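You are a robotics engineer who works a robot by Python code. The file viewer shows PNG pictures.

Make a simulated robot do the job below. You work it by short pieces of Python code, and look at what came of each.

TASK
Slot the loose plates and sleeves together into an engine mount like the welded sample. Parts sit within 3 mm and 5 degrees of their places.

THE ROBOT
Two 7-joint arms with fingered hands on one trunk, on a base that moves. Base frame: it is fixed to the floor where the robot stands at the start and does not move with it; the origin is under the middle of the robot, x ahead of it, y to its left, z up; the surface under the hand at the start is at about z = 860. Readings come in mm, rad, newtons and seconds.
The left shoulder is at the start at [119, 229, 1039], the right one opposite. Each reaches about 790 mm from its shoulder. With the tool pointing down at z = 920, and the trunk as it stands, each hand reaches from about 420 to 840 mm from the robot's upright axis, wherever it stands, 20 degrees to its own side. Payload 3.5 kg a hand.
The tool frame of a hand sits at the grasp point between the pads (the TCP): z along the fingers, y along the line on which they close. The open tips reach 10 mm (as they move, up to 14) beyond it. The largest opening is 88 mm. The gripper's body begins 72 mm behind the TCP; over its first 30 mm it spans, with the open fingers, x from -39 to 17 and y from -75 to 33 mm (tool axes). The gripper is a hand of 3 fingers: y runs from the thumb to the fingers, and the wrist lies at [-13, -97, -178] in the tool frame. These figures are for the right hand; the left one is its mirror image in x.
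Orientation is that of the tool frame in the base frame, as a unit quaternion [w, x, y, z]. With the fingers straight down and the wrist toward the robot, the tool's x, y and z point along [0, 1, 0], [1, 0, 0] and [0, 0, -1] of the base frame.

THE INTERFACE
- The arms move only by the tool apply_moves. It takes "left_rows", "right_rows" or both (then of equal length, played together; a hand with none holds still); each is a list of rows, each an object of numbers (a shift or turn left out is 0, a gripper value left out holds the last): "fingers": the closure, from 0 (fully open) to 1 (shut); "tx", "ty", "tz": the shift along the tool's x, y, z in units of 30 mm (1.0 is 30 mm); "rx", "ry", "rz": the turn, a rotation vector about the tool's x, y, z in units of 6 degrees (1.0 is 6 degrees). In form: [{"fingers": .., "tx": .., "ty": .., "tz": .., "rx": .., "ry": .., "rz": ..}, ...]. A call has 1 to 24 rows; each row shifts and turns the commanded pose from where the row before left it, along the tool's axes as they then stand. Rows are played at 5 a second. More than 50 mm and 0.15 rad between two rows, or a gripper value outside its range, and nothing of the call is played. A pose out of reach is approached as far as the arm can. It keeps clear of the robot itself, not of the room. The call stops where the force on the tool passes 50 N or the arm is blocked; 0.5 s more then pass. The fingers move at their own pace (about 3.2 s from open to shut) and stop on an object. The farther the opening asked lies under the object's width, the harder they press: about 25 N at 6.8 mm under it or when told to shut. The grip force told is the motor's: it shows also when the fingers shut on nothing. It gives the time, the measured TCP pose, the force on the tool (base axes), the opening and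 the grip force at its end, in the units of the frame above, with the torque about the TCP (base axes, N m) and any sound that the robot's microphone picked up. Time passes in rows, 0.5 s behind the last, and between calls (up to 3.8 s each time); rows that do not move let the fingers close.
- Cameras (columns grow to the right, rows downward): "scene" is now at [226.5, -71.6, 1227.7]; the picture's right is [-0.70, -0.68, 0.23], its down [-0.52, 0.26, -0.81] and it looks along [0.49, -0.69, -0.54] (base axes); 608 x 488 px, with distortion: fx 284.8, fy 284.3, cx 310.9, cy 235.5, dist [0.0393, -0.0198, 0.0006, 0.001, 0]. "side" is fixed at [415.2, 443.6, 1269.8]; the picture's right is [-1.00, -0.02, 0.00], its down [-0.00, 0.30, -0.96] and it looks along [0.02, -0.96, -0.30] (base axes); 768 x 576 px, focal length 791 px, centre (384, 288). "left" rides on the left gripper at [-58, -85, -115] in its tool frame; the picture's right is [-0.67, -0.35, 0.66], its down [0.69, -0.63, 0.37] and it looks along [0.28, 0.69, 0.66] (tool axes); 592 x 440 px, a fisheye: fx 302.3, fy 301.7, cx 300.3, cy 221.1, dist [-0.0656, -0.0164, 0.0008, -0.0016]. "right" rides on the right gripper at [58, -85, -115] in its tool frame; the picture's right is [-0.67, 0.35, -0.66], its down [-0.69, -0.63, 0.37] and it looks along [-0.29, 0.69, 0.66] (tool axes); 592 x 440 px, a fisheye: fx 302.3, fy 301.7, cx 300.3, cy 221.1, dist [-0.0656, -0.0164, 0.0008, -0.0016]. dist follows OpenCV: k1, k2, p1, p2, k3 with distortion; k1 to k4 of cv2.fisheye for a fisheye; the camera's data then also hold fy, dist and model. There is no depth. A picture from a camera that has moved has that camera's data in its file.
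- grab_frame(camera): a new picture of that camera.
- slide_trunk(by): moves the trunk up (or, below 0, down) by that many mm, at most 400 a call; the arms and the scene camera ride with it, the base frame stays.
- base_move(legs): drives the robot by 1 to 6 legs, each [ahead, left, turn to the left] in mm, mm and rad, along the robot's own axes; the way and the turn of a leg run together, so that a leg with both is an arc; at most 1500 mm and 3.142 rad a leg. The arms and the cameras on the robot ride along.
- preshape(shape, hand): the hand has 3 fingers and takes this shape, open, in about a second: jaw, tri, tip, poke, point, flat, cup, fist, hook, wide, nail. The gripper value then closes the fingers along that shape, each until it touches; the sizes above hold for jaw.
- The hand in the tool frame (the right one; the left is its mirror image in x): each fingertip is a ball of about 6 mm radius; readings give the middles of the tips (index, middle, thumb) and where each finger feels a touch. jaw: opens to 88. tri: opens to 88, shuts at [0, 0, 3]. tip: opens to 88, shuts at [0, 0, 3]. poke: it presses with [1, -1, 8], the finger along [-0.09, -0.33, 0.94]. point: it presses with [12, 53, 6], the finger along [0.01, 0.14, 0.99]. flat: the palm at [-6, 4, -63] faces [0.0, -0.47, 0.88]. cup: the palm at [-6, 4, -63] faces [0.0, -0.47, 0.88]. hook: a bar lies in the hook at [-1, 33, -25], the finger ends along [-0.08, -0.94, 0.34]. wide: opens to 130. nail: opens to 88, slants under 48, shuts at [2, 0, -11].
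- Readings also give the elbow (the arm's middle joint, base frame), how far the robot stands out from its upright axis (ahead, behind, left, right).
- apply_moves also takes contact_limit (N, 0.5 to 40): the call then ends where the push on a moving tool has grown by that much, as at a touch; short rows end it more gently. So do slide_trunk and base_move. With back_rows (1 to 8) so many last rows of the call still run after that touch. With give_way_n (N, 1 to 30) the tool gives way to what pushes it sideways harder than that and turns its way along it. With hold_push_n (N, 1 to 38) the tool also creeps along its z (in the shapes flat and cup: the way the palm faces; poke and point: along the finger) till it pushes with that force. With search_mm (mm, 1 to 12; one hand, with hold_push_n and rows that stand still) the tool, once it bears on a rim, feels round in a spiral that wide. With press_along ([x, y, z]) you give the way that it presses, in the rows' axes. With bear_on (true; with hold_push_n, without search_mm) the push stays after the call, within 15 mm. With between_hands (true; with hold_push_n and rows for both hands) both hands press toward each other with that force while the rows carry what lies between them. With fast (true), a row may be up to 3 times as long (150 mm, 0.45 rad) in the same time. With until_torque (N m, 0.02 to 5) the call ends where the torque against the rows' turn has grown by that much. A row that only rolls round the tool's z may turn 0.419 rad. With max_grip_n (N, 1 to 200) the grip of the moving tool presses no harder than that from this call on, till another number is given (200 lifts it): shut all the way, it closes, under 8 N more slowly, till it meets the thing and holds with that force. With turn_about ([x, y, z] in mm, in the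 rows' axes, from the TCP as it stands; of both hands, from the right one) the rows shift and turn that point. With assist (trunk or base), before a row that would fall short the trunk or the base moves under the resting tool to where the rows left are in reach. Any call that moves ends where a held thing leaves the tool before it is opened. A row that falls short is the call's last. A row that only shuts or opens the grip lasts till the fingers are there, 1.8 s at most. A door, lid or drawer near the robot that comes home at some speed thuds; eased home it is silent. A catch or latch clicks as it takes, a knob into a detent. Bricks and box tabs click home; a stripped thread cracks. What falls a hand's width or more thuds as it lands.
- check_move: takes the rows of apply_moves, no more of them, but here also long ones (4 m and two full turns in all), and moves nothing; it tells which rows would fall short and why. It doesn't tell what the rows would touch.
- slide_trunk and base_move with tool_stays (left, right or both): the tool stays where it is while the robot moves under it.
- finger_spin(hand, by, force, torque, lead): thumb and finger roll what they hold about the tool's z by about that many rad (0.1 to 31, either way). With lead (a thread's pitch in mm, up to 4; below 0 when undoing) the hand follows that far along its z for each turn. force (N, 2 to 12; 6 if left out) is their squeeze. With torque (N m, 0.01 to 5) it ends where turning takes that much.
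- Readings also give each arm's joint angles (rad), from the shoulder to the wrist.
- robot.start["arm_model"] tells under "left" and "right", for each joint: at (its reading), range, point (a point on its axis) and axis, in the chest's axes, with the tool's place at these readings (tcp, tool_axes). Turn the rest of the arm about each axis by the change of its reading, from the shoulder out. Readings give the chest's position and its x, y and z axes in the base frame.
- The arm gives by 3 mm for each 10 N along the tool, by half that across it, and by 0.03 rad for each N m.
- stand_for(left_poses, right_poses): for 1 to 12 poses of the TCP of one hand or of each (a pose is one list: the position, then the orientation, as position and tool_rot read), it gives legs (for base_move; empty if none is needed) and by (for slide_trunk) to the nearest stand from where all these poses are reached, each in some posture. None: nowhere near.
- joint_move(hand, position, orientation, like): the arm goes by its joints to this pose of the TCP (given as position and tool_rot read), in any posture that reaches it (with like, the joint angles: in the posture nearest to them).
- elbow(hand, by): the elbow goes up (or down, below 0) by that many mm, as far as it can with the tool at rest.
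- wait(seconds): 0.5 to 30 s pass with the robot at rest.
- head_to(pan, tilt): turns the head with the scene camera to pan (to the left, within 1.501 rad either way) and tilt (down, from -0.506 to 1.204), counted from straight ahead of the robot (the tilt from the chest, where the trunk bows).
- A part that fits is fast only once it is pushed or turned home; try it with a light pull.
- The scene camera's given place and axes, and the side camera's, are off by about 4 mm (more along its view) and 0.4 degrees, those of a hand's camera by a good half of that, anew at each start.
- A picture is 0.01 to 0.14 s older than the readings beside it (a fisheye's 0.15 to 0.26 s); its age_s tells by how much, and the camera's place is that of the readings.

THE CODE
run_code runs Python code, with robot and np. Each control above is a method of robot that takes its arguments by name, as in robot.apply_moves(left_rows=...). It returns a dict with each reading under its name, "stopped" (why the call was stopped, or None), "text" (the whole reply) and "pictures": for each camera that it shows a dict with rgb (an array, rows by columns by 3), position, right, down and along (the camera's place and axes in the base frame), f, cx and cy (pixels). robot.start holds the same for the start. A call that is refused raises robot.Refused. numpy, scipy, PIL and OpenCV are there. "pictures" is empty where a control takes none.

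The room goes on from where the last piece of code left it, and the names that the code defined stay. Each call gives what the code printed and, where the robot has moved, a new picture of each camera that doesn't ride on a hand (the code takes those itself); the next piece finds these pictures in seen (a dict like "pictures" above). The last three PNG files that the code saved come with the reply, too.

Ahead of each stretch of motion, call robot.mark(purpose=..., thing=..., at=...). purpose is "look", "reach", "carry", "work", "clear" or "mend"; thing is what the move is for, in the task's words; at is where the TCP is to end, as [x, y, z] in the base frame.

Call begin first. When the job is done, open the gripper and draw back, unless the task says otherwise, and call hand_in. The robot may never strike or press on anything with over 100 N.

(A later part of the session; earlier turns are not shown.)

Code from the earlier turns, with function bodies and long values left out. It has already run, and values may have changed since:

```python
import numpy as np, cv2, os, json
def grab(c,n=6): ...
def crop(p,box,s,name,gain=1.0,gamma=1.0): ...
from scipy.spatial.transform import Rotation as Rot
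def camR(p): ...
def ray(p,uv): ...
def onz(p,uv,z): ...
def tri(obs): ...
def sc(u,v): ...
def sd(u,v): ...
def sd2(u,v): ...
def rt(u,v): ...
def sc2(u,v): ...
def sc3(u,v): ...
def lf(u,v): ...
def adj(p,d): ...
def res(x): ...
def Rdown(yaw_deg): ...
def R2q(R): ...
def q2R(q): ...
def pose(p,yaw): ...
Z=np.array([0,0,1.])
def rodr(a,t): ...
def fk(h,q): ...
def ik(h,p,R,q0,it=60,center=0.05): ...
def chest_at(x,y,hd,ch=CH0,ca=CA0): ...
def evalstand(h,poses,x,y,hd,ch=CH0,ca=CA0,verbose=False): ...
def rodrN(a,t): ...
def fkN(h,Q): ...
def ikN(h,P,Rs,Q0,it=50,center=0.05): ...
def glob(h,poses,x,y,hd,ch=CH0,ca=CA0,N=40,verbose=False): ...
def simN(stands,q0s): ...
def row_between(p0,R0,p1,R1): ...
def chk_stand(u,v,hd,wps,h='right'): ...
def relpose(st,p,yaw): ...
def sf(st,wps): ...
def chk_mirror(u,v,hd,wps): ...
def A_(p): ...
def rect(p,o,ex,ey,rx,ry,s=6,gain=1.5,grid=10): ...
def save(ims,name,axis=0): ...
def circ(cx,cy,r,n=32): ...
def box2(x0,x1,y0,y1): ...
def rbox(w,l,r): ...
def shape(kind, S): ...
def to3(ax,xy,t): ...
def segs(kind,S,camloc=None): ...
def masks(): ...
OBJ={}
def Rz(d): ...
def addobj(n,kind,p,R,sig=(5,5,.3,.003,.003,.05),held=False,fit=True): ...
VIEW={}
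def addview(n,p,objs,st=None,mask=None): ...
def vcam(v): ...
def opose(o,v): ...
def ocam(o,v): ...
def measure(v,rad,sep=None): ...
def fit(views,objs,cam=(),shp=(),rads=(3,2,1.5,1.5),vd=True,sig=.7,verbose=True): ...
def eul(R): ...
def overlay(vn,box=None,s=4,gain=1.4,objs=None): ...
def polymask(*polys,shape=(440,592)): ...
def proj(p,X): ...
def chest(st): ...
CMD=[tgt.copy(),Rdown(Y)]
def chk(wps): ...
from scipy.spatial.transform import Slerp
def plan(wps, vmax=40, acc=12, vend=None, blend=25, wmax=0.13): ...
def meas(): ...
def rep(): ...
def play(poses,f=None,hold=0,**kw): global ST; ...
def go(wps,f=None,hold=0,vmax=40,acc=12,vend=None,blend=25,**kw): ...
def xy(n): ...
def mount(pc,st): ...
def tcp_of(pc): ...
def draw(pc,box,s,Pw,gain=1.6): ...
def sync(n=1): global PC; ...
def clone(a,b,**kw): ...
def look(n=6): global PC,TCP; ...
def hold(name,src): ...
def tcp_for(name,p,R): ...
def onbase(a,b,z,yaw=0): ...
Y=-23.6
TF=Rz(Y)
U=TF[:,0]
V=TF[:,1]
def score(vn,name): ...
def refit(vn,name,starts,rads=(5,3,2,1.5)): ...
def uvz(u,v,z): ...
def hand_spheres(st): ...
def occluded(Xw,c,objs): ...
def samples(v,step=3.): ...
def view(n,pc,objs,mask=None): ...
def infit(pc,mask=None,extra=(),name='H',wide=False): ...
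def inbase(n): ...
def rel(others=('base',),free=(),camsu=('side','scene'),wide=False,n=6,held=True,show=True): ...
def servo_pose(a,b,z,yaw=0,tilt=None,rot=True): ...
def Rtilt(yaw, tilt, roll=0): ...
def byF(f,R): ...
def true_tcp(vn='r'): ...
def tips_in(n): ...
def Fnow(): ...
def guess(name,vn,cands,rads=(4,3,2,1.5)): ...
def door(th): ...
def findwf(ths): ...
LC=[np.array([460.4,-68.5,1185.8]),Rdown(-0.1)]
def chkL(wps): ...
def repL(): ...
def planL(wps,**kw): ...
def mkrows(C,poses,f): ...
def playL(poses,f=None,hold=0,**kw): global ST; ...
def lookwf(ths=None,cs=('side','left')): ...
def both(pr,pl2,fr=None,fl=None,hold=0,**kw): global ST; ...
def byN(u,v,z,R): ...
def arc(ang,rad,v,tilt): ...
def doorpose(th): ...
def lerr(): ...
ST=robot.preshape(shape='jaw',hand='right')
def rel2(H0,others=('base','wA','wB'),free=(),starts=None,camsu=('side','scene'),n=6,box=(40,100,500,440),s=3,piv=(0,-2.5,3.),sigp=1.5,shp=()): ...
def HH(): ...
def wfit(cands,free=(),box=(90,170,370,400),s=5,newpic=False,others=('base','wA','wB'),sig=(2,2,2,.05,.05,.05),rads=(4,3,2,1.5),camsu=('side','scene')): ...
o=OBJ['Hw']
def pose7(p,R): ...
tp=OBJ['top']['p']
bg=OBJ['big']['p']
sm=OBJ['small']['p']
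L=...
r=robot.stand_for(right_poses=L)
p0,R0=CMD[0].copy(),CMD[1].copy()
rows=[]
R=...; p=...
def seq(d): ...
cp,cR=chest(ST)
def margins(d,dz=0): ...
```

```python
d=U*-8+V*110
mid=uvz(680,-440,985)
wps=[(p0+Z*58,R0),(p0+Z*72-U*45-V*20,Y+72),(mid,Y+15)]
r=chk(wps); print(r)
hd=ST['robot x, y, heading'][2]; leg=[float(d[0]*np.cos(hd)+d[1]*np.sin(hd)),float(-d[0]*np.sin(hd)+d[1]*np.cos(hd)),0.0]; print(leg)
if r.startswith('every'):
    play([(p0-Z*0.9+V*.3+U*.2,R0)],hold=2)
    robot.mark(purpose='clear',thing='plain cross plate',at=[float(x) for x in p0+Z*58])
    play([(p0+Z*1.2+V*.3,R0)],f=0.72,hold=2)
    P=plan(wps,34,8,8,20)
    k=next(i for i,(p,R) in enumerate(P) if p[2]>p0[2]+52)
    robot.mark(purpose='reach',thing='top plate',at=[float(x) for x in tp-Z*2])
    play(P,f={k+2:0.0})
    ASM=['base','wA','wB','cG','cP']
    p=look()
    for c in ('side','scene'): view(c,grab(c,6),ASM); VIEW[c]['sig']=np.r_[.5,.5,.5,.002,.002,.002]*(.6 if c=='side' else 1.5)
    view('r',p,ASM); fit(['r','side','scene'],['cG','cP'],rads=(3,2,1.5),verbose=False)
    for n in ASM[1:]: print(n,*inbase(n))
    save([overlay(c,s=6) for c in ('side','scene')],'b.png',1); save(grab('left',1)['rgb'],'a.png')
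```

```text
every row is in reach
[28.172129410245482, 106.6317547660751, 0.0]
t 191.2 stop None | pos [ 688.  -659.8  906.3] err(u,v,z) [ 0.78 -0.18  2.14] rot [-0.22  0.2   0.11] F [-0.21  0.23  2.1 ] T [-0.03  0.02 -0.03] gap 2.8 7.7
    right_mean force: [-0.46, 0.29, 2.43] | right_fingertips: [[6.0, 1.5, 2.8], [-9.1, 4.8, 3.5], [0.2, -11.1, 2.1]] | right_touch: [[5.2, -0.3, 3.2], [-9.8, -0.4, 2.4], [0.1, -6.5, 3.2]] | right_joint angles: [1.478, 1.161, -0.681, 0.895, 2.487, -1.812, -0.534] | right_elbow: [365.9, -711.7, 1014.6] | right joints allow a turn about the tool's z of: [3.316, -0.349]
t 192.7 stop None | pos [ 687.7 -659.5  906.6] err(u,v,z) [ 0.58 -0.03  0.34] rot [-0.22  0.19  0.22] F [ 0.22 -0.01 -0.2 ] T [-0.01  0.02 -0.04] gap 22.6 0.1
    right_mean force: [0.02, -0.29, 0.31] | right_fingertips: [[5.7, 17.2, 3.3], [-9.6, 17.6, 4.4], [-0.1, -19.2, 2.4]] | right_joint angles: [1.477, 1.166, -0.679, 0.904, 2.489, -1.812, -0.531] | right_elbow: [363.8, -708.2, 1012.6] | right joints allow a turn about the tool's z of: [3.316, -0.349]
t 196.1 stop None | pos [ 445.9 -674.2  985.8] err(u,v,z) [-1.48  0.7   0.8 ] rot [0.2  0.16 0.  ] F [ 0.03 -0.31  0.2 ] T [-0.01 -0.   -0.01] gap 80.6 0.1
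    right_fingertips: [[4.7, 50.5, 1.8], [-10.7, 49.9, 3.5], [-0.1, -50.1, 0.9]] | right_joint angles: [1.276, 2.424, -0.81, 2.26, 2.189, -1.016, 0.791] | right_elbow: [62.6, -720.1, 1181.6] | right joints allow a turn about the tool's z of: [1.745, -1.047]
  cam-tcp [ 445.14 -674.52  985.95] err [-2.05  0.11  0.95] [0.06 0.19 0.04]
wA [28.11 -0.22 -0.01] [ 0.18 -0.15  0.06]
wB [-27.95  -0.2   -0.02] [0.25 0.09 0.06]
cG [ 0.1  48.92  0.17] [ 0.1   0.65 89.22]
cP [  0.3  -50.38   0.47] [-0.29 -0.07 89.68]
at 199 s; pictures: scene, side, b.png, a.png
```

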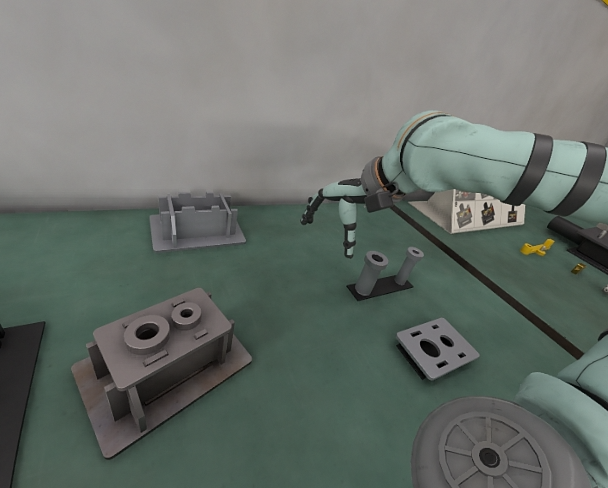

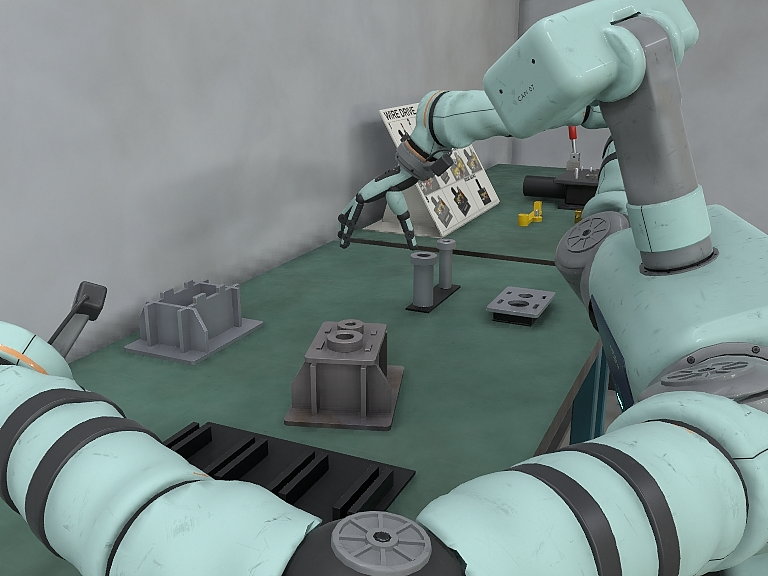

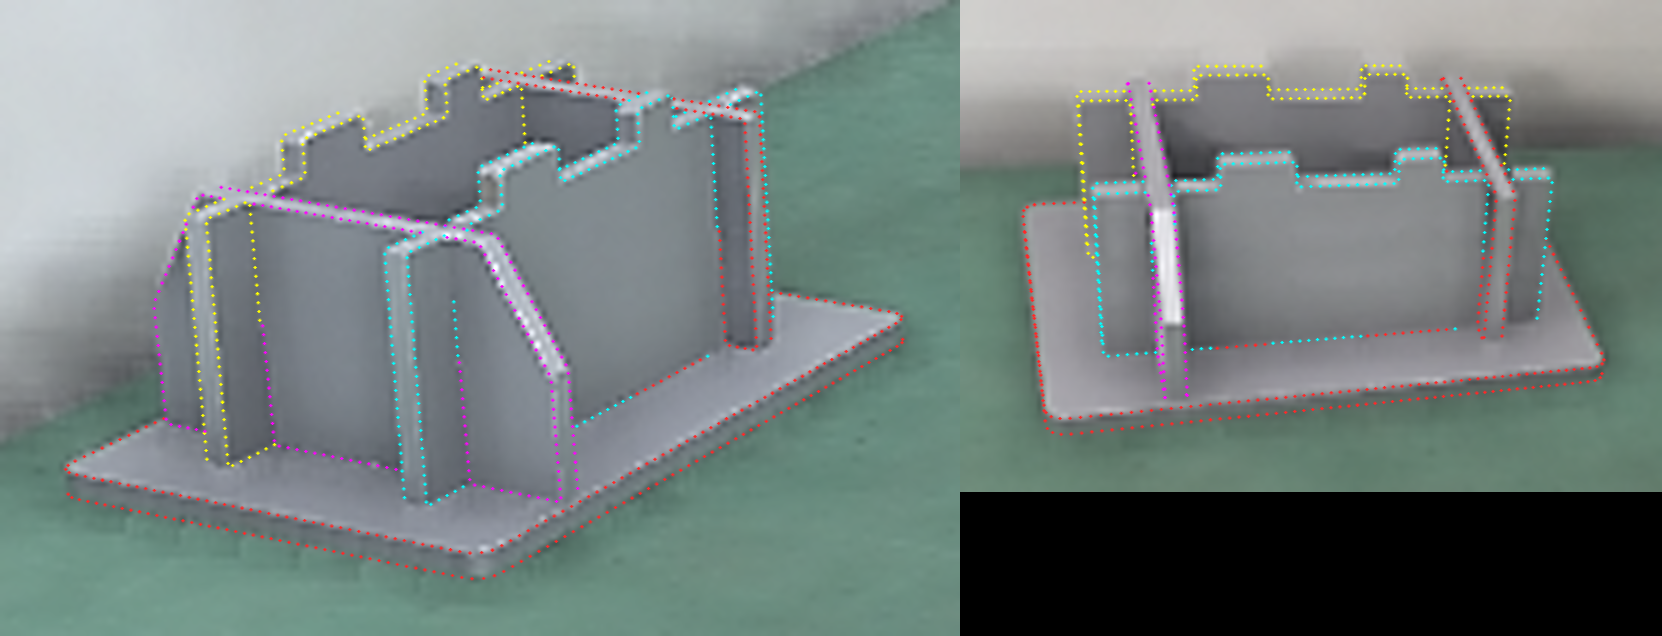

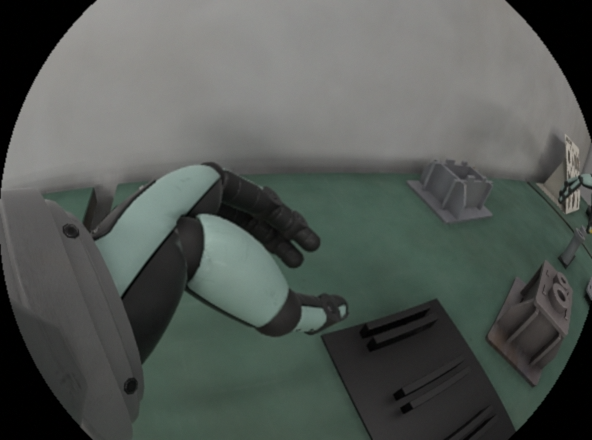

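```python
def seq2(d,n=None):
    o=lambda *a: onbase(*a)[0]
    W_=[(mid,Y+15),(uvz(560,-520,975),Y+5),(tp+Z*40,Y),(tp-Z*8,Y),(tp+Z*60,Y),(uvz(560,-520,975),Y),(uvz(700,-400,975),Y),(o(0,0,100),Y),(o(0,0,58),Y),(o(0,0,110),Y),(bg+Z*40,Y),(bg-Z*3,Y),(bg+Z*80,Y),(o(0,20,165),Y+45),(o(0,20,74),Y+45),(o(0,20,120),Y+45),(sm+Z*40,Y),(sm-Z*3,Y),(sm+Z*80,Y),(o(0,-22,170),Y-30),(o(0,-22,74),Y-30)]
    return [(p-d,y) for p,y in W_][:n]
for du,dv in ((0,0),(0,70),(0,90),(-8,110),(-8,130),(-30,110),(-45,90),(-60,40)):
    print(du,dv,chk(seq2(U*du+V*dv))[:230])
```

```text
0 0 right hand would fall short: row 2, 3, 4, 5, 6, 17, 18, 19 (row 2: joint 2 at its end (1 is at the shoulder); short by 55.0 mm and 0.052 rad; another posture of the arm reaches the last pose; with assist the robot looks for a plac
0 70 right hand would fall short: row 2, 3, 4, 5, 6, 7, 11, 12, 13, 17, 18, 19 (row 2: joint 2 at its end (1 is at the shoulder); short by 92.0 mm and 0.105 rad; another posture of the arm reaches the last pose; with assist the robot l
0 90 right hand would fall short: row 2, 3, 4, 5, 6, 7, 11, 12, 13, 17, 18, 19 (row 2: joint 2 at its end (1 is at the shoulder); short by 101.0 mm and 0.122 rad; another posture of the arm reaches the last pose; with assist the robot 
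-8 110 right hand would fall short: row 2, 3, 4, 5, 6, 7, 11, 12 (row 2: joint 2 at its end (1 is at the shoulder); short by 99.0 mm and 0.105 rad; another posture of the arm reaches the last pose; with assist the robot looks for a place
-8 130 right hand would fall short: row 2, 3, 4, 5, 6, 7, 11, 12 (row 2: joint 2 at its end (1 is at the shoulder); short by 104.0 mm and 0.14 rad; another posture of the arm reaches the last pose; with assist the robot looks for a place
-30 110 right hand would fall short: row 2, 3, 4, 5, 6, 7 (row 2: joint 2 at its end (1 is at the shoulder); short by 79.0 mm and 0.087 rad; another posture of the arm reaches the last pose; with assist the robot looks for a place from wh
-45 90 right hand would fall short: row 2, 3, 4, 5, 6, 7 (row 2: joint 2 at its end (1 is at the shoulder); short by 58.0 mm and 0.07 rad; another posture of the arm reaches the last pose; with assist the robot looks for a place from whi
-60 40 right hand would fall short: row 2, 3, 4, 5, 6 (row 2: joint 2 at its end (1 is at the shoulder); short by 27.0 mm and 0.035 rad; another posture of the arm reaches the last pose; with assist the robot looks for a place from which
at 201 s; pictures: scene, side
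```

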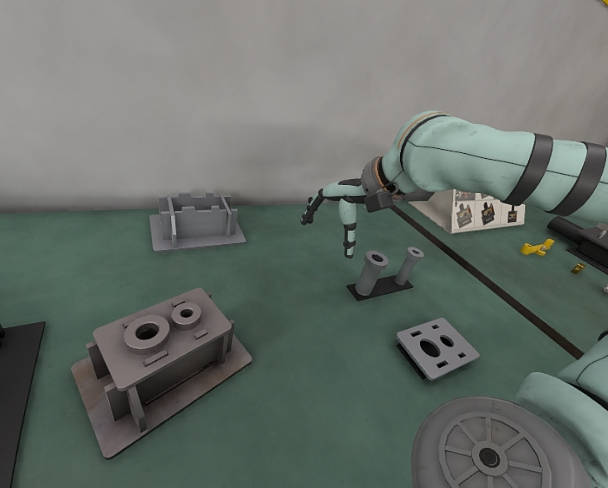

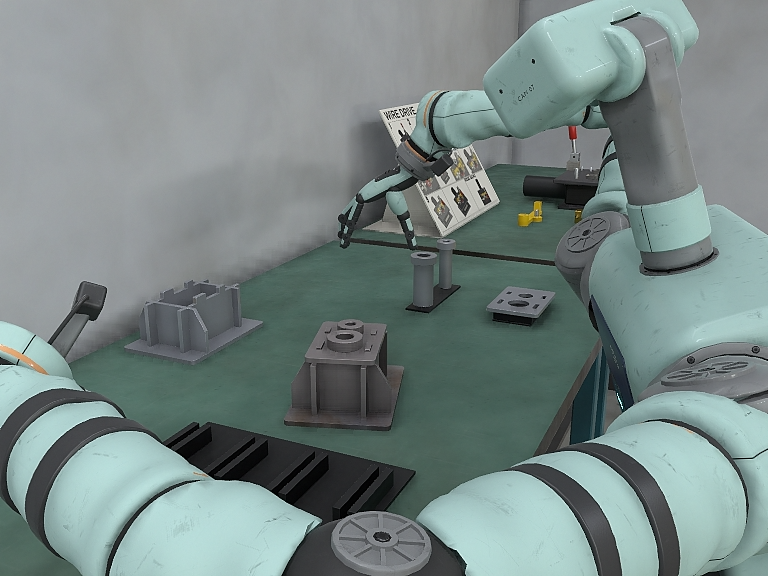

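```python
cp,cR=chest(ST); d=U*-8+V*115
def ikw(p,y,q0,center=0.0,it=80):
    R=Rdown(y) if np.isscalar(y) else y
    return ik('right',cR.T@(p-d-cp),cR.T@R,q0,it=it,center=center)
def fkw(q):
    pp,RR,ps,axs=fk('right',q); return cR@pp+cp+d,cR@RR,ps@cR.T+cp+d
qa,e,m,_=ikw(mid,Y+15,ST['right_joint angles']); print(qa,e,m)
for q0 in ([-0.68,0.78,1.63,2.14,2.23,-1.94,0.61],[-0.3,0.6,1.3,2.14,2.4,-2.2,0.5],[-0.9,1.0,1.8,2.14,2.2,-1.6,0.6]):
  for zz in (960,990):
    qb,e,m,_=ikw(np.r_[tp[:2],zz],Y,q0); qc,e2,m2,_=ikw(tp-Z*2,Y,qb)
    print('z',zz,qb,round(e,1),round(m,2),'| grasp',qc,round(m2,2),'elbow',fkw(qc)[2][3]@TF)
    for t in np.linspace(0,1,7):
        p,R,ps=fkw(qa+(qb-qa)*t); print('    ',np.round(p@TF),np.round(eul(R@Rdown(0).T)),'elbow',np.round(ps[3]@TF))
```

```text
[ 1.46  2.5  -1.18  2.02  2.36 -1.03  0.28] 5.330229889112919e-13 0.06665814939320613
z 960 [-0.75  0.82  1.71  2.05  2.32 -1.97  0.59] 0.0 0.4 | grasp [-0.56  0.65  1.53  2.14  2.12 -1.96  0.5 ] 0.38 elbow [ 185.23 -526.85  883.54]
     [ 680. -440.  985.] [-0.  0. -9.] elbow [ 307. -529. 1161.]
     [ 701. -335.  963.] [-5. 10. 11.] elbow [ 400. -519. 1164.]
     [ 689. -260.  931.] [ 1. 12. 27.] elbow [ 464. -520. 1113.]
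     [ 674. -246.  919.] [ 8.  6. 32.] elbow [ 473. -536. 1034.]
     [ 664. -310.  916.] [12. -0. 23.] elbow [ 419. -559.  963.]
     [ 620. -441.  918.] [11. -2.  3.] elbow [ 313. -572.  930.]
     [ 500. -584.  960.] [ -0.  -0. -24.] elbow [ 186. -553.  955.]
z 990 [-0.82  0.87  1.79  2.    2.39 -1.98  0.62] 0.0 0.33 | grasp [-0.56  0.65  1.53  2.14  2.12 -1.96  0.5 ] 0.38 elbow [ 185.32 -526.84  883.44]
     [ 680. -440.  985.] [-0.  0. -9.] elbow [ 307. -529. 1161.]
     [ 701. -337.  966.] [-4. 10. 11.] elbow [ 399. -518. 1167.]
     [ 690. -263.  937.] [ 1. 12. 26.] elbow [ 461. -519. 1118.]
     [ 675. -252.  926.] [ 9.  7. 31.] elbow [ 470. -537. 1042.]
     [ 664. -318.  926.] [13.  1. 22.] elbow [ 416. -562.  976.]
     [ 618. -449.  936.] [12. -1.  2.] elbow [ 312. -577.  950.]
     [ 500. -584.  990.] [ -0.  -0. -24.] elbow [ 188. -558.  981.]
z 960 [-0.6   0.84  1.73  2.05  2.37 -2.19  0.73] 0.0 0.46 | grasp [-0.4   0.65  1.58  2.14  2.19 -2.21  0.62] 0.38 elbow [ 217.19 -521.93  851.3 ]
     [ 680. -440.  985.] [-0.  0. -9.] elbow [ 307. -529. 1161.]
     [ 698. -336.  970.] [-5. 10. 11.] elbow [ 398. -520. 1164.]
     [ 687. -263.  947.] [-1. 13. 27.] elbow [ 462. -520. 1116.]
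     [ 674. -251.  940.] [ 5.  8. 32.] elbow [ 477. -533. 1040.]
     [ 664. -313.  939.] [ 8.  1. 24.] elbow [ 433. -554.  965.]
     [ 622. -441.  936.] [ 8. -1.  4.] elbow [ 337. -568.  921.]
     [ 500. -584.  960.] [ -0.  -0. -24.] elbow [ 213. -556.  927.]
z 990 [-0.68  0.9   1.81  2.    2.44 -2.2   0.76] 0.0 0.42 | grasp [-0.4   0.65  1.58  2.14  2.19 -2.22  0.62] 0.38 elbow [ 217.84 -521.82  850.75]
     [ 680. -440.  985.] [-0.  0. -9.] elbow [ 307. -529. 1161.]
     [ 699. -338.  974.] [-5. 10. 10.] elbow [ 396. -519. 1167.]
     [ 688. -267.  953.] [-1. 13. 25.] elbow [ 459. -519. 1122.]
     [ 674. -256.  947.] [ 5.  8. 30.] elbow [ 473. -534. 1049.]
     [ 663. -320.  949.] [10.  2. 22.] elbow [ 430. -557.  979.]
     [ 619. -447.  953.] [ 9. -0.  3.] elbow [ 335. -574.  941.]
     [ 500. -584.  990.] [ -0.  -0. -24.] elbow [ 214. -563.  954.]
z 960 [-0.93  0.8   1.69  2.05  2.29 -1.73  0.45] 0.0 0.22 | grasp [-0.75  0.66  1.48  2.13  2.08 -1.69  0.38] 0.38 elbow [ 155.13 -529.84  928.76]
     [ 680. -440.  985.] [-0.  0. -9.] elbow [ 307. -529. 1161.]
     [ 702. -334.  953.] [-4. 10. 12.] elbow [ 403. -519. 1164.]
     [ 688. -258.  911.] [ 3. 12. 28.] elbow [ 465. -521. 1109.]
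     [ 671. -243.  892.] [12.  5. 32.] elbow [ 467. -540. 1028.]
     [ 659. -308.  888.] [17. -1. 22.] elbow [ 401. -565.  962.]
     [ 615. -443.  897.] [15. -2.  1.] elbow [ 286. -575.  946.]
     [ 500. -584.  960.] [ -0.  -0. -24.] elbow [ 160. -546.  994.]
z 990 [-0.99  0.84  1.77  2.01  2.37 -1.76  0.48] 0.0 0.16 | grasp [-0.75  0.66  1.48  2.13  2.08 -1.7   0.38] 0.38 elbow [ 156.16 -529.78  926.83]
     [ 680. -440.  985.] [-0.  0. -9.] elbow [ 307. -529. 1161.]
     [ 703. -336.  957.] [-4. 10. 11.] elbow [ 402. -518. 1166.]
     [ 690. -260.  918.] [ 4. 12. 27.] elbow [ 463. -520. 1113.]
     [ 673. -248.  901.] [13.  6. 30.] elbow [ 465. -540. 1035.]
     [ 660. -317.  900.] [18. -0. 20.] elbow [ 399. -567.  974.]
     [ 613. -451.  916.] [15. -1.  0.] elbow [ 286. -578.  963.]
     [ 500. -584.  990.] [ -0.  -0. -24.] elbow [ 164. -549. 1016.]
at 201 s; pictures: none, as the robot has not moved
```

```python
bx,by_,bh=ST['robot x, y, heading']; Bp=np.array([bx,by_,0.])
def tf_base(du,dv,dth):
    Rb=Rz(dth); dd=U*du+V*dv
    return lambda p,y: (Rb.T@(p-Bp-dd)+Bp,Rb.T@(Rdown(y) if np.isscalar(y) else y))
def seq3(du,dv,dth,yb=30,ys=-30):
    f=tf_base(du,dv,dth); o=lambda *a: onbase(*a)[0]
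    W_=[(mid,Y+15),(uvz(560,-520,975),Y+5),(tp+Z*40,Y),(tp-Z*8,Y),(tp+Z*50,Y),(uvz(540,-450,975),Y),(uvz(700,-380,975),Y),(o(0,0,100),Y),(o(0,0,58),Y),(o(0,0,110),Y),(bg+Z*40,Y+15),(bg-Z*3,Y+15),(bg+Z*80,Y+15),(o(0,20,165),Y+yb),(o(0,20,74),Y+yb),(o(0,20,120),Y+yb),(sm+Z*40,Y),(sm-Z*3,Y),(sm+Z*80,Y),(o(0,-22,170),Y+ys),(o(0,-22,74),Y+ys)]
    return [f(p,y) for p,y in W_]
for c in [(-100,0,0),(-130,0,0),(-100,-60,0),(-130,-60,0),(-130,-120,0),(-30,0,-19),(-60,0,-19),(-30,60,-19),(-30,-60,-19),(-20,0,-30),(-20,60,-30),(-20,120,-30),(0,60,-40),(0,120,-40)]:
    print(c,chk(seq3(*c))[:170])
```

```text
(-100, 0, 0) right hand would fall short: row 3, 4, 5, 6, 14, 20 (row 3: joint 2 at its end (1 is at the shoulder); short by 76.0 mm and 0.052 rad; another posture of the arm reaches 
(-130, 0, 0) right hand would fall short: row 3, 4, 5, 8, 9, 10, 14, 15, 16, 20, 21 (row 3: joint 2 at its end (1 is at the shoulder); short by 41.0 mm and 0.035 rad; the last pose is
(-100, -60, 0) right hand would fall short: row 8, 9, 10, 11, 14, 15, 16, 17, 20, 21 (row 8: joint 2 at its end (1 is at the shoulder); short by 124.0 mm and 0.0 rad; the last pose is i
(-130, -60, 0) right hand would fall short: row 3, 4, 5, 8, 9, 10, 14, 15, 16, 17, 20, 21 (row 3: joint 2 at its end (1 is at the shoulder); short by 11.0 mm and 0.017 rad; no clear pos
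(-130, -120, 0) right hand would fall short: row 8, 9, 10, 11, 14, 15, 16, 17, 20, 21 (row 8: joint 2 at its end (1 is at the shoulder); short by 193.0 mm and 0.0 rad; no clear posture r
(-30, 0, -19) right hand would fall short: row 8, 9, 10, 11, 14, 15, 16, 17, 20, 21 (row 8: joint 2 at its end (1 is at the shoulder); short by 205.0 mm and 0.0 rad; another posture of
(-60, 0, -19) right hand would fall short: row 8, 9, 10, 14, 15, 16, 20, 21 (row 8: the arm is stretched; short by 20.0 mm and 0.0 rad; no clear posture reaches the last pose from here
(-30, 60, -19) right hand would fall short: row 14, 20 (row 14: the arm is stretched; short by 8.0 mm and 0.0 rad; another posture of the arm reaches the last pose; with assist the robo
(-30, -60, -19) right hand would fall short: row 3, 4, 5, 7, 8, 9, 10, 11, 14, 15, 16, 17, 20, 21 (row 3: joint 4 at its end (1 is at the shoulder); short by 9.0 mm and 0.0 rad; no clear
(-20, 0, -30) right hand would fall short: row 8, 9, 10, 14, 15, 16, 17, 20, 21 (row 8: the arm is stretched; short by 29.0 mm and 0.0 rad; no clear posture reaches the last pose from 
(-20, 60, -30) right hand would fall short: row 8, 9, 10, 14, 15, 16, 17, 20, 21 (row 8: the arm is stretched; short by 16.0 mm and 0.0 rad; no clear posture reaches the last pose from 
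(-20, 120, -30) right hand would fall short: row 8, 10, 14, 15, 16, 17, 20, 21 (row 8: the arm is stretched; short by 10.0 mm and 0.0 rad; the last pose is in reach with the trunk moved 
(0, 60, -40) right hand would fall short: row 8, 9, 10, 11, 14, 15, 16, 17, 20, 21 (row 8: the arm is stretched; short by 42.0 mm and 0.0 rad; no clear posture reaches the last pose f
(0, 120, -40) right hand would fall short: row 8, 9, 10, 11, 14, 15, 16, 17, 20, 21 (row 8: the arm is stretched; short by 36.0 mm and 0.0 rad; no clear posture reaches the last pose f
at 204 s; pictures: scene, side
```

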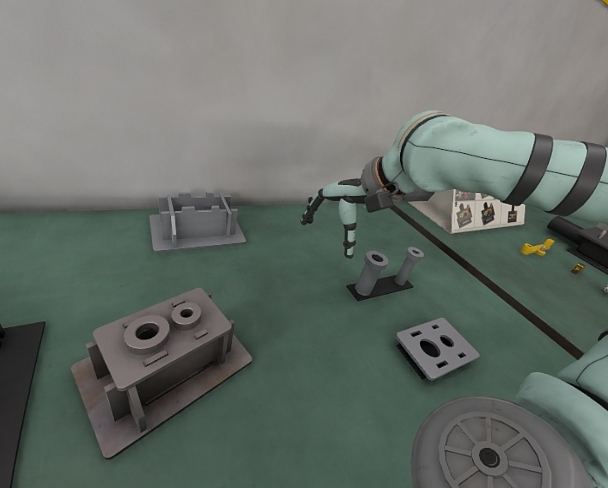

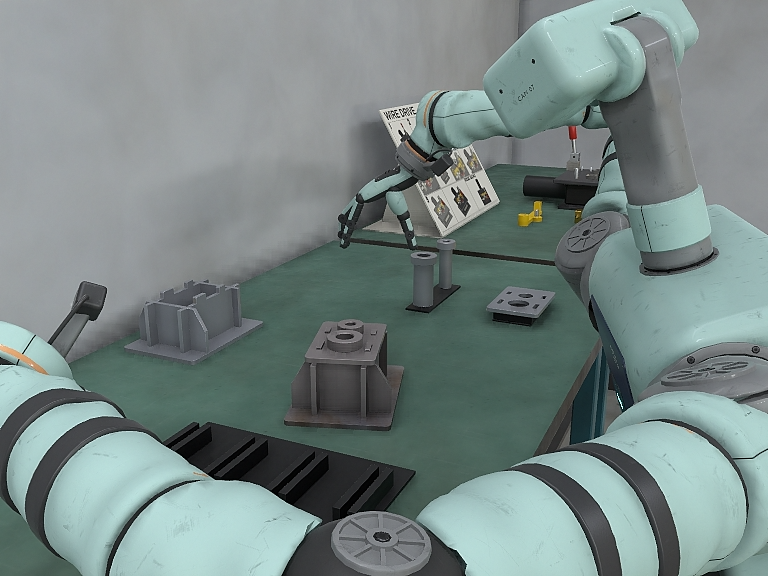

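```python
cp,cR=chest(ST); q_now=np.array(ST['right_joint angles'])
def Jac(q):
    pp,RR,ps,axs=fk('right',q); return np.r_[np.cross(axs,pp-ps).T/300,axs.T]
def selfm(q,p,y,sgn,n=60,step=.08):
    out=[]; prev=None
    for i in range(n):
        nv=np.linalg.svd(Jac(q))[2][-1]
        if prev is None:
            if (fkw(q+nv*1e-3)[2][3][2]-fkw(q)[2][3][2])*sgn<0: nv=-nv
        elif nv@prev<0: nv=-nv
        prev=nv; q,e,m,_=ikw(p,y,q+nv*step,it=6)
        if m<=0: break
        out.append(q.copy())
    return out
for dd in (U*0,U*-30,U*-8+V*115,U*-60+V*60):
    d=dd; qa,e,m,_=ikw(mid,Y+15,q_now); print('shift',np.round(d@TF),qa)
    for q in selfm(qa,mid,Y+15,-1)[::5]: print('   ',np.round(q,2),np.round(fkw(q)[2][3]@TF))
axs=fk('right',q_now)[3]
print([ (round(x,2),round(float(np.degrees(np.arccos(np.dot(*fk('right',np.r_[q_now[0],x,q_now[2:]])[3][[0,2]])))),1)) for x in (1.5,1.7,1.87,2.0,2.42)])
```

```text
shift [0. 0. 0.] [ 1.27  2.41 -0.82  2.25  2.17 -1.01  0.79]
    [ 1.32  2.39 -0.85  2.25  2.16 -1.05  0.82] [ 351. -637. 1174.]
    [ 1.6   2.31 -1.03  2.27  2.11 -1.22  0.92] [ 365. -655. 1141.]
    [ 1.89  2.26 -1.25  2.27  2.08 -1.36  0.99] [ 377. -664. 1114.]
    [ 2.18  2.25 -1.49  2.28  2.06 -1.48  1.04] [ 388. -669. 1090.]
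    [ 2.47  2.25 -1.72  2.28  2.05 -1.6   1.09] [ 400. -671. 1068.]
    [ 2.76  2.27 -1.96  2.27  2.04 -1.74  1.15] [ 412. -669. 1043.]
shift [-30.  -0.   0.] [ 1.21  2.31 -0.76  2.15  2.14 -1.05  0.81]
    [ 1.26  2.29 -0.8   2.15  2.13 -1.08  0.83] [ 352. -639. 1166.]
    [ 1.55  2.22 -1.01  2.16  2.08 -1.23  0.91] [ 363. -652. 1139.]
    [ 1.84  2.18 -1.24  2.17  2.05 -1.34  0.96] [ 372. -659. 1118.]
    [ 2.14  2.17 -1.49  2.18  2.03 -1.43  1.  ] [ 380. -663. 1100.]
    [ 2.43  2.17 -1.74  2.18  2.01 -1.52  1.04] [ 387. -665. 1082.]
    [ 2.73  2.19 -1.99  2.17  1.99 -1.62  1.07] [ 396. -665. 1063.]
shift [ -8. 115.   0.] [ 1.46  2.5  -1.18  2.02  2.36 -1.03  0.28]
    [ 1.52  2.49 -1.21  2.02  2.34 -1.07  0.31] [ 308. -533. 1153.]
    [ 1.8   2.44 -1.35  2.02  2.25 -1.24  0.45] [ 316. -549. 1116.]
    [ 2.1   2.43 -1.51  2.03  2.19 -1.42  0.55] [ 327. -559. 1080.]
    [ 2.4   2.43 -1.68  2.03  2.15 -1.6   0.65] [ 342. -563. 1044.]
    [ 2.69  2.45 -1.84  2.02  2.13 -1.8   0.74] [ 361. -561. 1010.]
shift [-60.  60.   0.] [ 1.3   2.29 -0.94  1.96  2.22 -1.05  0.54]
    [ 1.35  2.27 -0.98  1.96  2.21 -1.08  0.56] [ 324. -586. 1155.]
    [ 1.65  2.22 -1.19  1.97  2.14 -1.2   0.64] [ 330. -597. 1129.]
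    [ 1.95  2.2  -1.41  1.98  2.1  -1.31  0.7 ] [ 337. -603. 1108.]
    [ 2.25  2.2  -1.65  1.98  2.06 -1.42  0.74] [ 344. -607. 1087.]
    [ 2.55  2.21 -1.88  1.97  2.03 -1.53  0.79] [ 353. -608. 1066.]
    [ 2.85  2.25 -2.1   1.96  2.   -1.66  0.84] [ 363. -606. 1042.]
[(1.5, 21.2), (1.7, 9.8), (1.87, 0.0), (2.0, 7.4), (2.42, 31.5)]
at 204 s; pictures: none, as the robot has not moved
```

```python
import re
def brief(t):
    if t.startswith('every'): return 'ok'
    m=re.match(r'.*?row ([\d, ]+) \(row \d+: (.*?)(?: \(1 is at the shoulder\))?; short by ([\d.]+)',t); return m.groups() if m else t[:100]
for th in (-10,-15,-19,-23):
    for du,dv in ((-10,40),(-10,80),(-10,120),(-30,40),(-30,80),(-30,120),(-50,60),(-50,100)):
        f=tf_base(du,dv,th)
        print((du,dv,th),brief(chk(seq3(du,dv,th,yb=0))),'| L',brief(chkL([f(LC[0],LC[1])])))
```

```text
(-10, 40, -10) ('3, 4, 5, 6', 'joint 2 at its end', '88.0') | L ok
(-10, 80, -10) ('3, 4, 5, 6', 'joint 2 at its end', '103.0') | L ok
(-10, 120, -10) ('2, 3, 4, 5, 6', 'joint 2 at its end', '10.0') | L ok
(-30, 40, -10) ('3, 4, 5, 6, 20, 21', 'joint 2 at its end', '68.0') | L ok
(-30, 80, -10) ('3, 4, 5, 6', 'joint 2 at its end', '82.0') | L ok
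(-30, 120, -10) ('3, 4, 5, 6', 'joint 2 at its end', '89.0') | L ok
(-50, 60, -10) ('3, 4, 5, 6', 'joint 2 at its end', '52.0') | L ok
(-50, 100, -10) ('3, 4, 5, 6', 'joint 2 at its end', '62.0') | L ok
(-10, 40, -15) ('8, 9, 10, 11, 14, 15, 16, 17, 20, 21', 'joint 2 at its end', '121.0') | L ok
(-10, 80, -15) ('3, 4, 5, 6', 'joint 2 at its end', '52.0') | L ok
(-10, 120, -15) ('3, 4, 5, 6', 'joint 2 at its end', '61.0') | L ok
(-30, 40, -15) ('8, 9, 10, 11, 14, 15, 16, 17, 20, 21', 'joint 2 at its end', '139.0') | L ok
(-30, 80, -15) ('3, 4, 5', 'joint 2 at its end', '26.0') | L ok
(-30, 120, -15) ('3, 4, 5', 'joint 2 at its end', '29.0') | L ok
(-50, 60, -15) ('20', 'the arm is stretched', '11.0') | L ok
(-50, 100, -15) ('20', 'the arm is stretched', '4.0') | L ok
(-10, 40, -19) ('8, 9, 10, 11, 14, 15, 16, 17, 20, 21', 'joint 2 at its end', '160.0') | L ok
(-10, 80, -19) ('3, 5', 'joint 2 at its end', '6.0') | L ok
(-10, 120, -19) ('3, 5', 'joint 2 at its end', '5.0') | L ok
(-30, 40, -19) ('20', 'the arm is stretched', '13.0') | L ok
(-30, 80, -19) ('20', 'the arm is stretched', '5.0') | L ok
(-30, 120, -19) ok | L ok
(-50, 60, -19) ('14, 16, 20, 21', 'the arm is stretched', '17.0') | L ok
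(-50, 100, -19) ('14, 20, 21', 'the arm is stretched', '10.0') | L ok
(-10, 40, -23) ('20', 'the arm is stretched', '12.0') | L ok
(-10, 80, -23) ok | L ok
(-10, 120, -23) ok | L ok
(-30, 40, -23) ('14, 15, 16, 20, 21', 'the arm is stretched', '20.0') | L ok
(-30, 80, -23) ('14, 20, 21', 'the arm is stretched', '9.0') | L ok
(-30, 120, -23) ('14, 20', 'the arm is stretched', '4.0') | L ok
(-50, 60, -23) ('8, 9, 10, 14, 15, 16, 20, 21', 'the arm is stretched', '16.0') | L ok
(-50, 100, -23) ('8, 10, 14, 15, 16, 20, 21', 'the arm is stretched', '12.0') | L ok
at 210 s; pictures: scene, side
```

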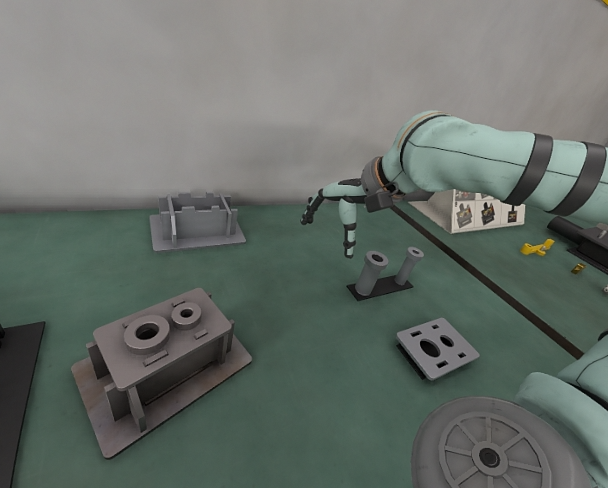

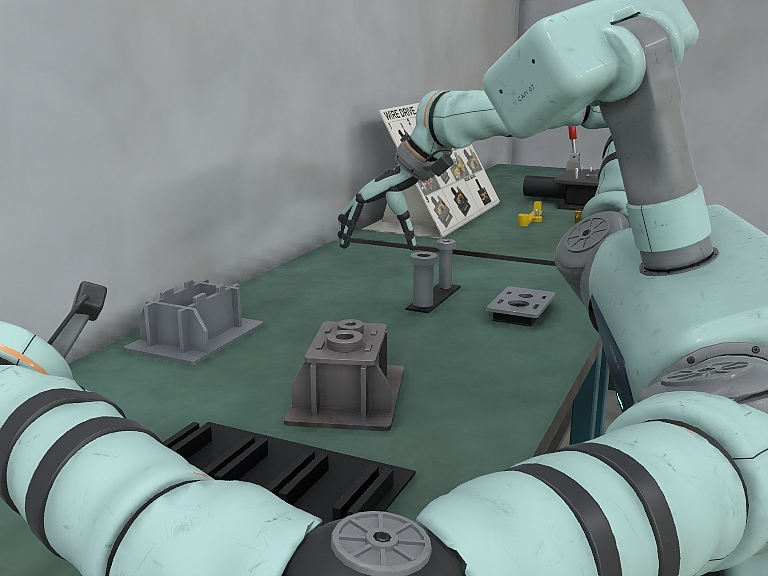

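```python
dth=np.radians(-23); dd=U*-12+V*105; a=bh+dth/2; k=np.sin(dth/2)/(dth/2)
leg=[float((dd[0]*np.cos(a)+dd[1]*np.sin(a))/k),float((-dd[0]*np.sin(a)+dd[1]*np.cos(a))/k),float(dth)]; print(leg)
robot.mark(purpose='reach',thing='top plate',at=[float(x) for x in tp-Z*2])
ST=robot.base_move(legs=[leg],tool_stays='both'); print(ST['text']); rep()
print(np.r_[ST['robot x, y, heading'][:2],0]@TF)
```

```text
[1.744060677060549, 106.38213171923027, -0.4014257279586958]
time_s: 214.2
left_position: [687.6, -172.7, 977.2]
left_tool_rot: [0.258, 0.74, 0.48, -0.393]
left_wrist_force: [-0.3, -0.5, -0.1]
left_ft_torque: [0.03, 0.0, 0.05]
left_finger_gap: 27.8
left_grip_force: 0.1
left_shape: jaw
left_fingertips: [[-4.6, 20.4, 3.7], [9.2, 20.6, 4.1], [0.2, -22.6, 2.4]]
left_joint angles: [1.356, 1.911, -1.045, 2.047, -0.805, 0.447, -2.761]
left_elbow: [482.5, 235.4, 1101.8]
right_position: [441.2, -678.2, 986.0]
right_tool_rot: [0.0, 0.762, 0.647, -0.001]
right_wrist_force: [-0.3, -0.2, -0.2]
right_ft_torque: [0.0, 0.0, -0.01]
right_finger_gap: 80.6
right_grip_force: 0.0
right_shape: jaw
right_fingertips: [[4.7, 50.5, 1.8], [-10.7, 49.9, 3.5], [-0.1, -50.1, 0.9]]
right_joint angles: [1.353, 1.541, -0.538, 1.859, 2.037, -1.604, 0.86]
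right_elbow: [76.5, -708.3, 1056.4]
trunk travel left (down, up): [-106.0, 349.0]
robot x, y, heading: [86.1, -143.6, -0.491]
stands out: [633.0, 251.0, 594.0, 571.0]
chest position: [144.8, -174.9, 1016.5]
chest axes: [[0.8361, -0.4476, -0.3172], [0.4719, 0.8816, -0.0001], [0.2797, -0.1497, 0.9483]]
head pan, tilt: [-0.829, 0.365]
t 214.2 stop None | pos [ 441.2 -678.2  986. ] err(u,v,z) [-4.18 -4.84  1.  ] rot [-0.1   0.05 -0.73] F [-0.19 -0.3  -0.2 ] T [ 0.    0.   -0.01] gap 80.6 0.0
    right_fingertips: [[4.7, 50.5, 1.8], [-10.7, 49.9, 3.5], [-0.1, -50.1, 0.9]] | right_joint angles: [1.353, 1.541, -0.538, 1.859, 2.037, -1.604, 0.86] | right_elbow: [76.5, -708.3, 1056.4]
[136.39 -97.12   0.  ]
at 214 s; pictures: scene, side
```

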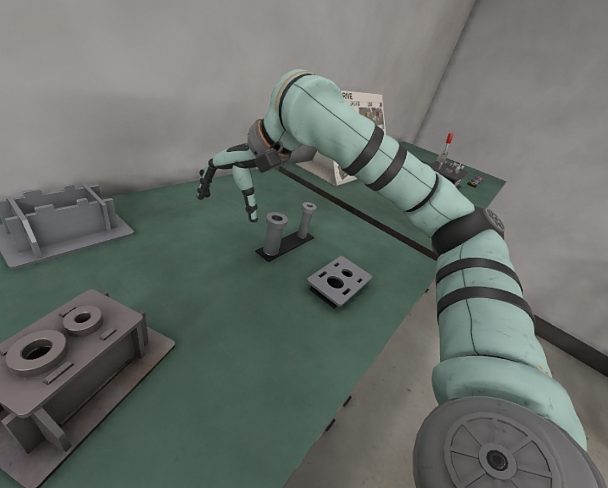

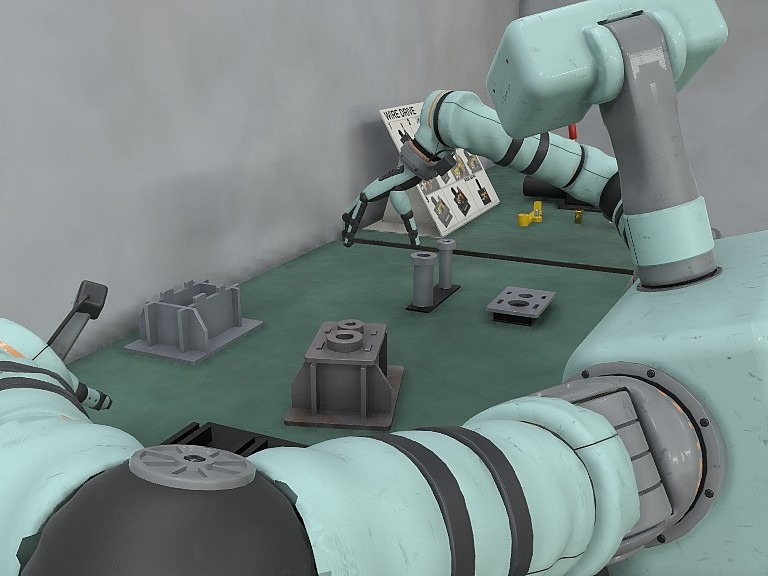

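```python
def quatR(q): return Rot.from_quat([q[1],q[2],q[3],q[0]]).as_matrix()
p=look()
CMD[0]=(np.array(ST['right_position'])+TCP[0])/2-Z*0.5; CMD[1]=Rot.from_matrix([quatR(ST['right_tool_rot']),TCP[1]]).mean().as_matrix()
LC[0]=np.array(ST['left_position']); LC[1]=quatR(ST['left_tool_rot'])
for c in ('side','scene'): view(c,grab(c,6),ASM+['top','big','small']); VIEW[c]['sig']=np.r_[.5,.5,.5,.002,.002,.002]*(.6 if c=='side' else 3)
fit(['side','scene'],[],rads=(4,3,2,1.5))
for n in ('top','big','small'): OBJ[n]['p0']=OBJ[n]['p'].copy(); OBJ[n]['R0']=OBJ[n]['R'].copy(); print(n,OBJ[n]['sig'])
fit(['side','scene'],['top','big','small'],rads=(2,1.5,1.5))
save([overlay('scene',(0,170,150,280),5),overlay('scene',(240,190,390,320),5)],'a.png',1); save(overlay('side',(395,225,570,335),7),'b.png')
tp=OBJ['top']['p'].copy()
hov=tp+Z*30-V*0.3
wps=[(uvz(540,-470,975),Y+6),(hov+Z*25,Y),(hov,Y)]
P=plan(wps,36,8,5,40); print(len(P))
o=lambda *a: onbase(*a)[0]
print(chk(P+[(tp-Z*6,Y),(tp+Z*40,Y),(uvz(540,-450,975),Y),(uvz(700,-380,975),Y),(o(0,0,100),Y),(o(0,0,58),Y)]))
```

```text
cam-tcp [ 439.78 -678.62  986.76] err [-5.32 -5.8   1.76] [-0.05  0.16 -0.64]
view side [ 0.   -0.02 -0.05] [ 0.    0.   -0.01] {'base': (117, 0.14), 'wA': (45, 0.15), 'wB': (53, 0.16), 'cG': (63, 0.16), 'cP': (21, 0.15), 'top': (119, 0.12), 'big': (68, 0.19), 'small': (53, 0.24)}
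view scene [ 0.25 -0.07 -0.49] [ 0.08  0.07 -0.05] {'base': (109, 0.14), 'wA': (10, 0.17), 'wB': (41, 0.22), 'cG': (27, 0.08), 'cP': (18, 0.04), 'top': (104, 0.07), 'big': (93, 0.12), 'small': (56, 0.13)}
top [5.   5.   1.   0.   0.   0.05]
big [5.   5.   1.   0.01 0.01 0.  ]
small [5.   5.   1.   0.01 0.01 0.  ]
view side [ 0.   -0.01 -0.04] [-0.    0.   -0.01] {'base': (117, 0.14), 'wA': (45, 0.16), 'wB': (53, 0.16), 'cG': (63, 0.17), 'cP': (21, 0.15), 'top': (120, 0.12), 'big': (68, 0.19), 'small': (53, 0.23)}
view scene [ 0.29 -0.09 -0.64] [ 0.07  0.06 -0.03] {'base': (109, 0.13), 'wA': (10, 0.18), 'wB': (41, 0.21), 'cG': (27, 0.07), 'cP': (18, 0.04), 'top': (104, 0.09), 'big': (93, 0.12), 'small': (56, 0.13)}
obj top [ 224.77 -735.65  881.  ] [ -0.01   0.   -23.65] +- [0.34 1.21 0.55] [0.05 0.06 0.41]
obj big [ 377.96 -757.94  946.09] [-0.17 -0.1   0.  ] +- [0.31 1.18 0.52] [0.27 0.24 0.01]
obj small [ 338.08 -849.51  945.76] [-0.1   0.02 -0.  ] +- [0.37 1.77 0.65] [0.28 0.26 0.01]
13
every row is in reach
at 220 s; pictures: scene, side, a.png, b.png
```

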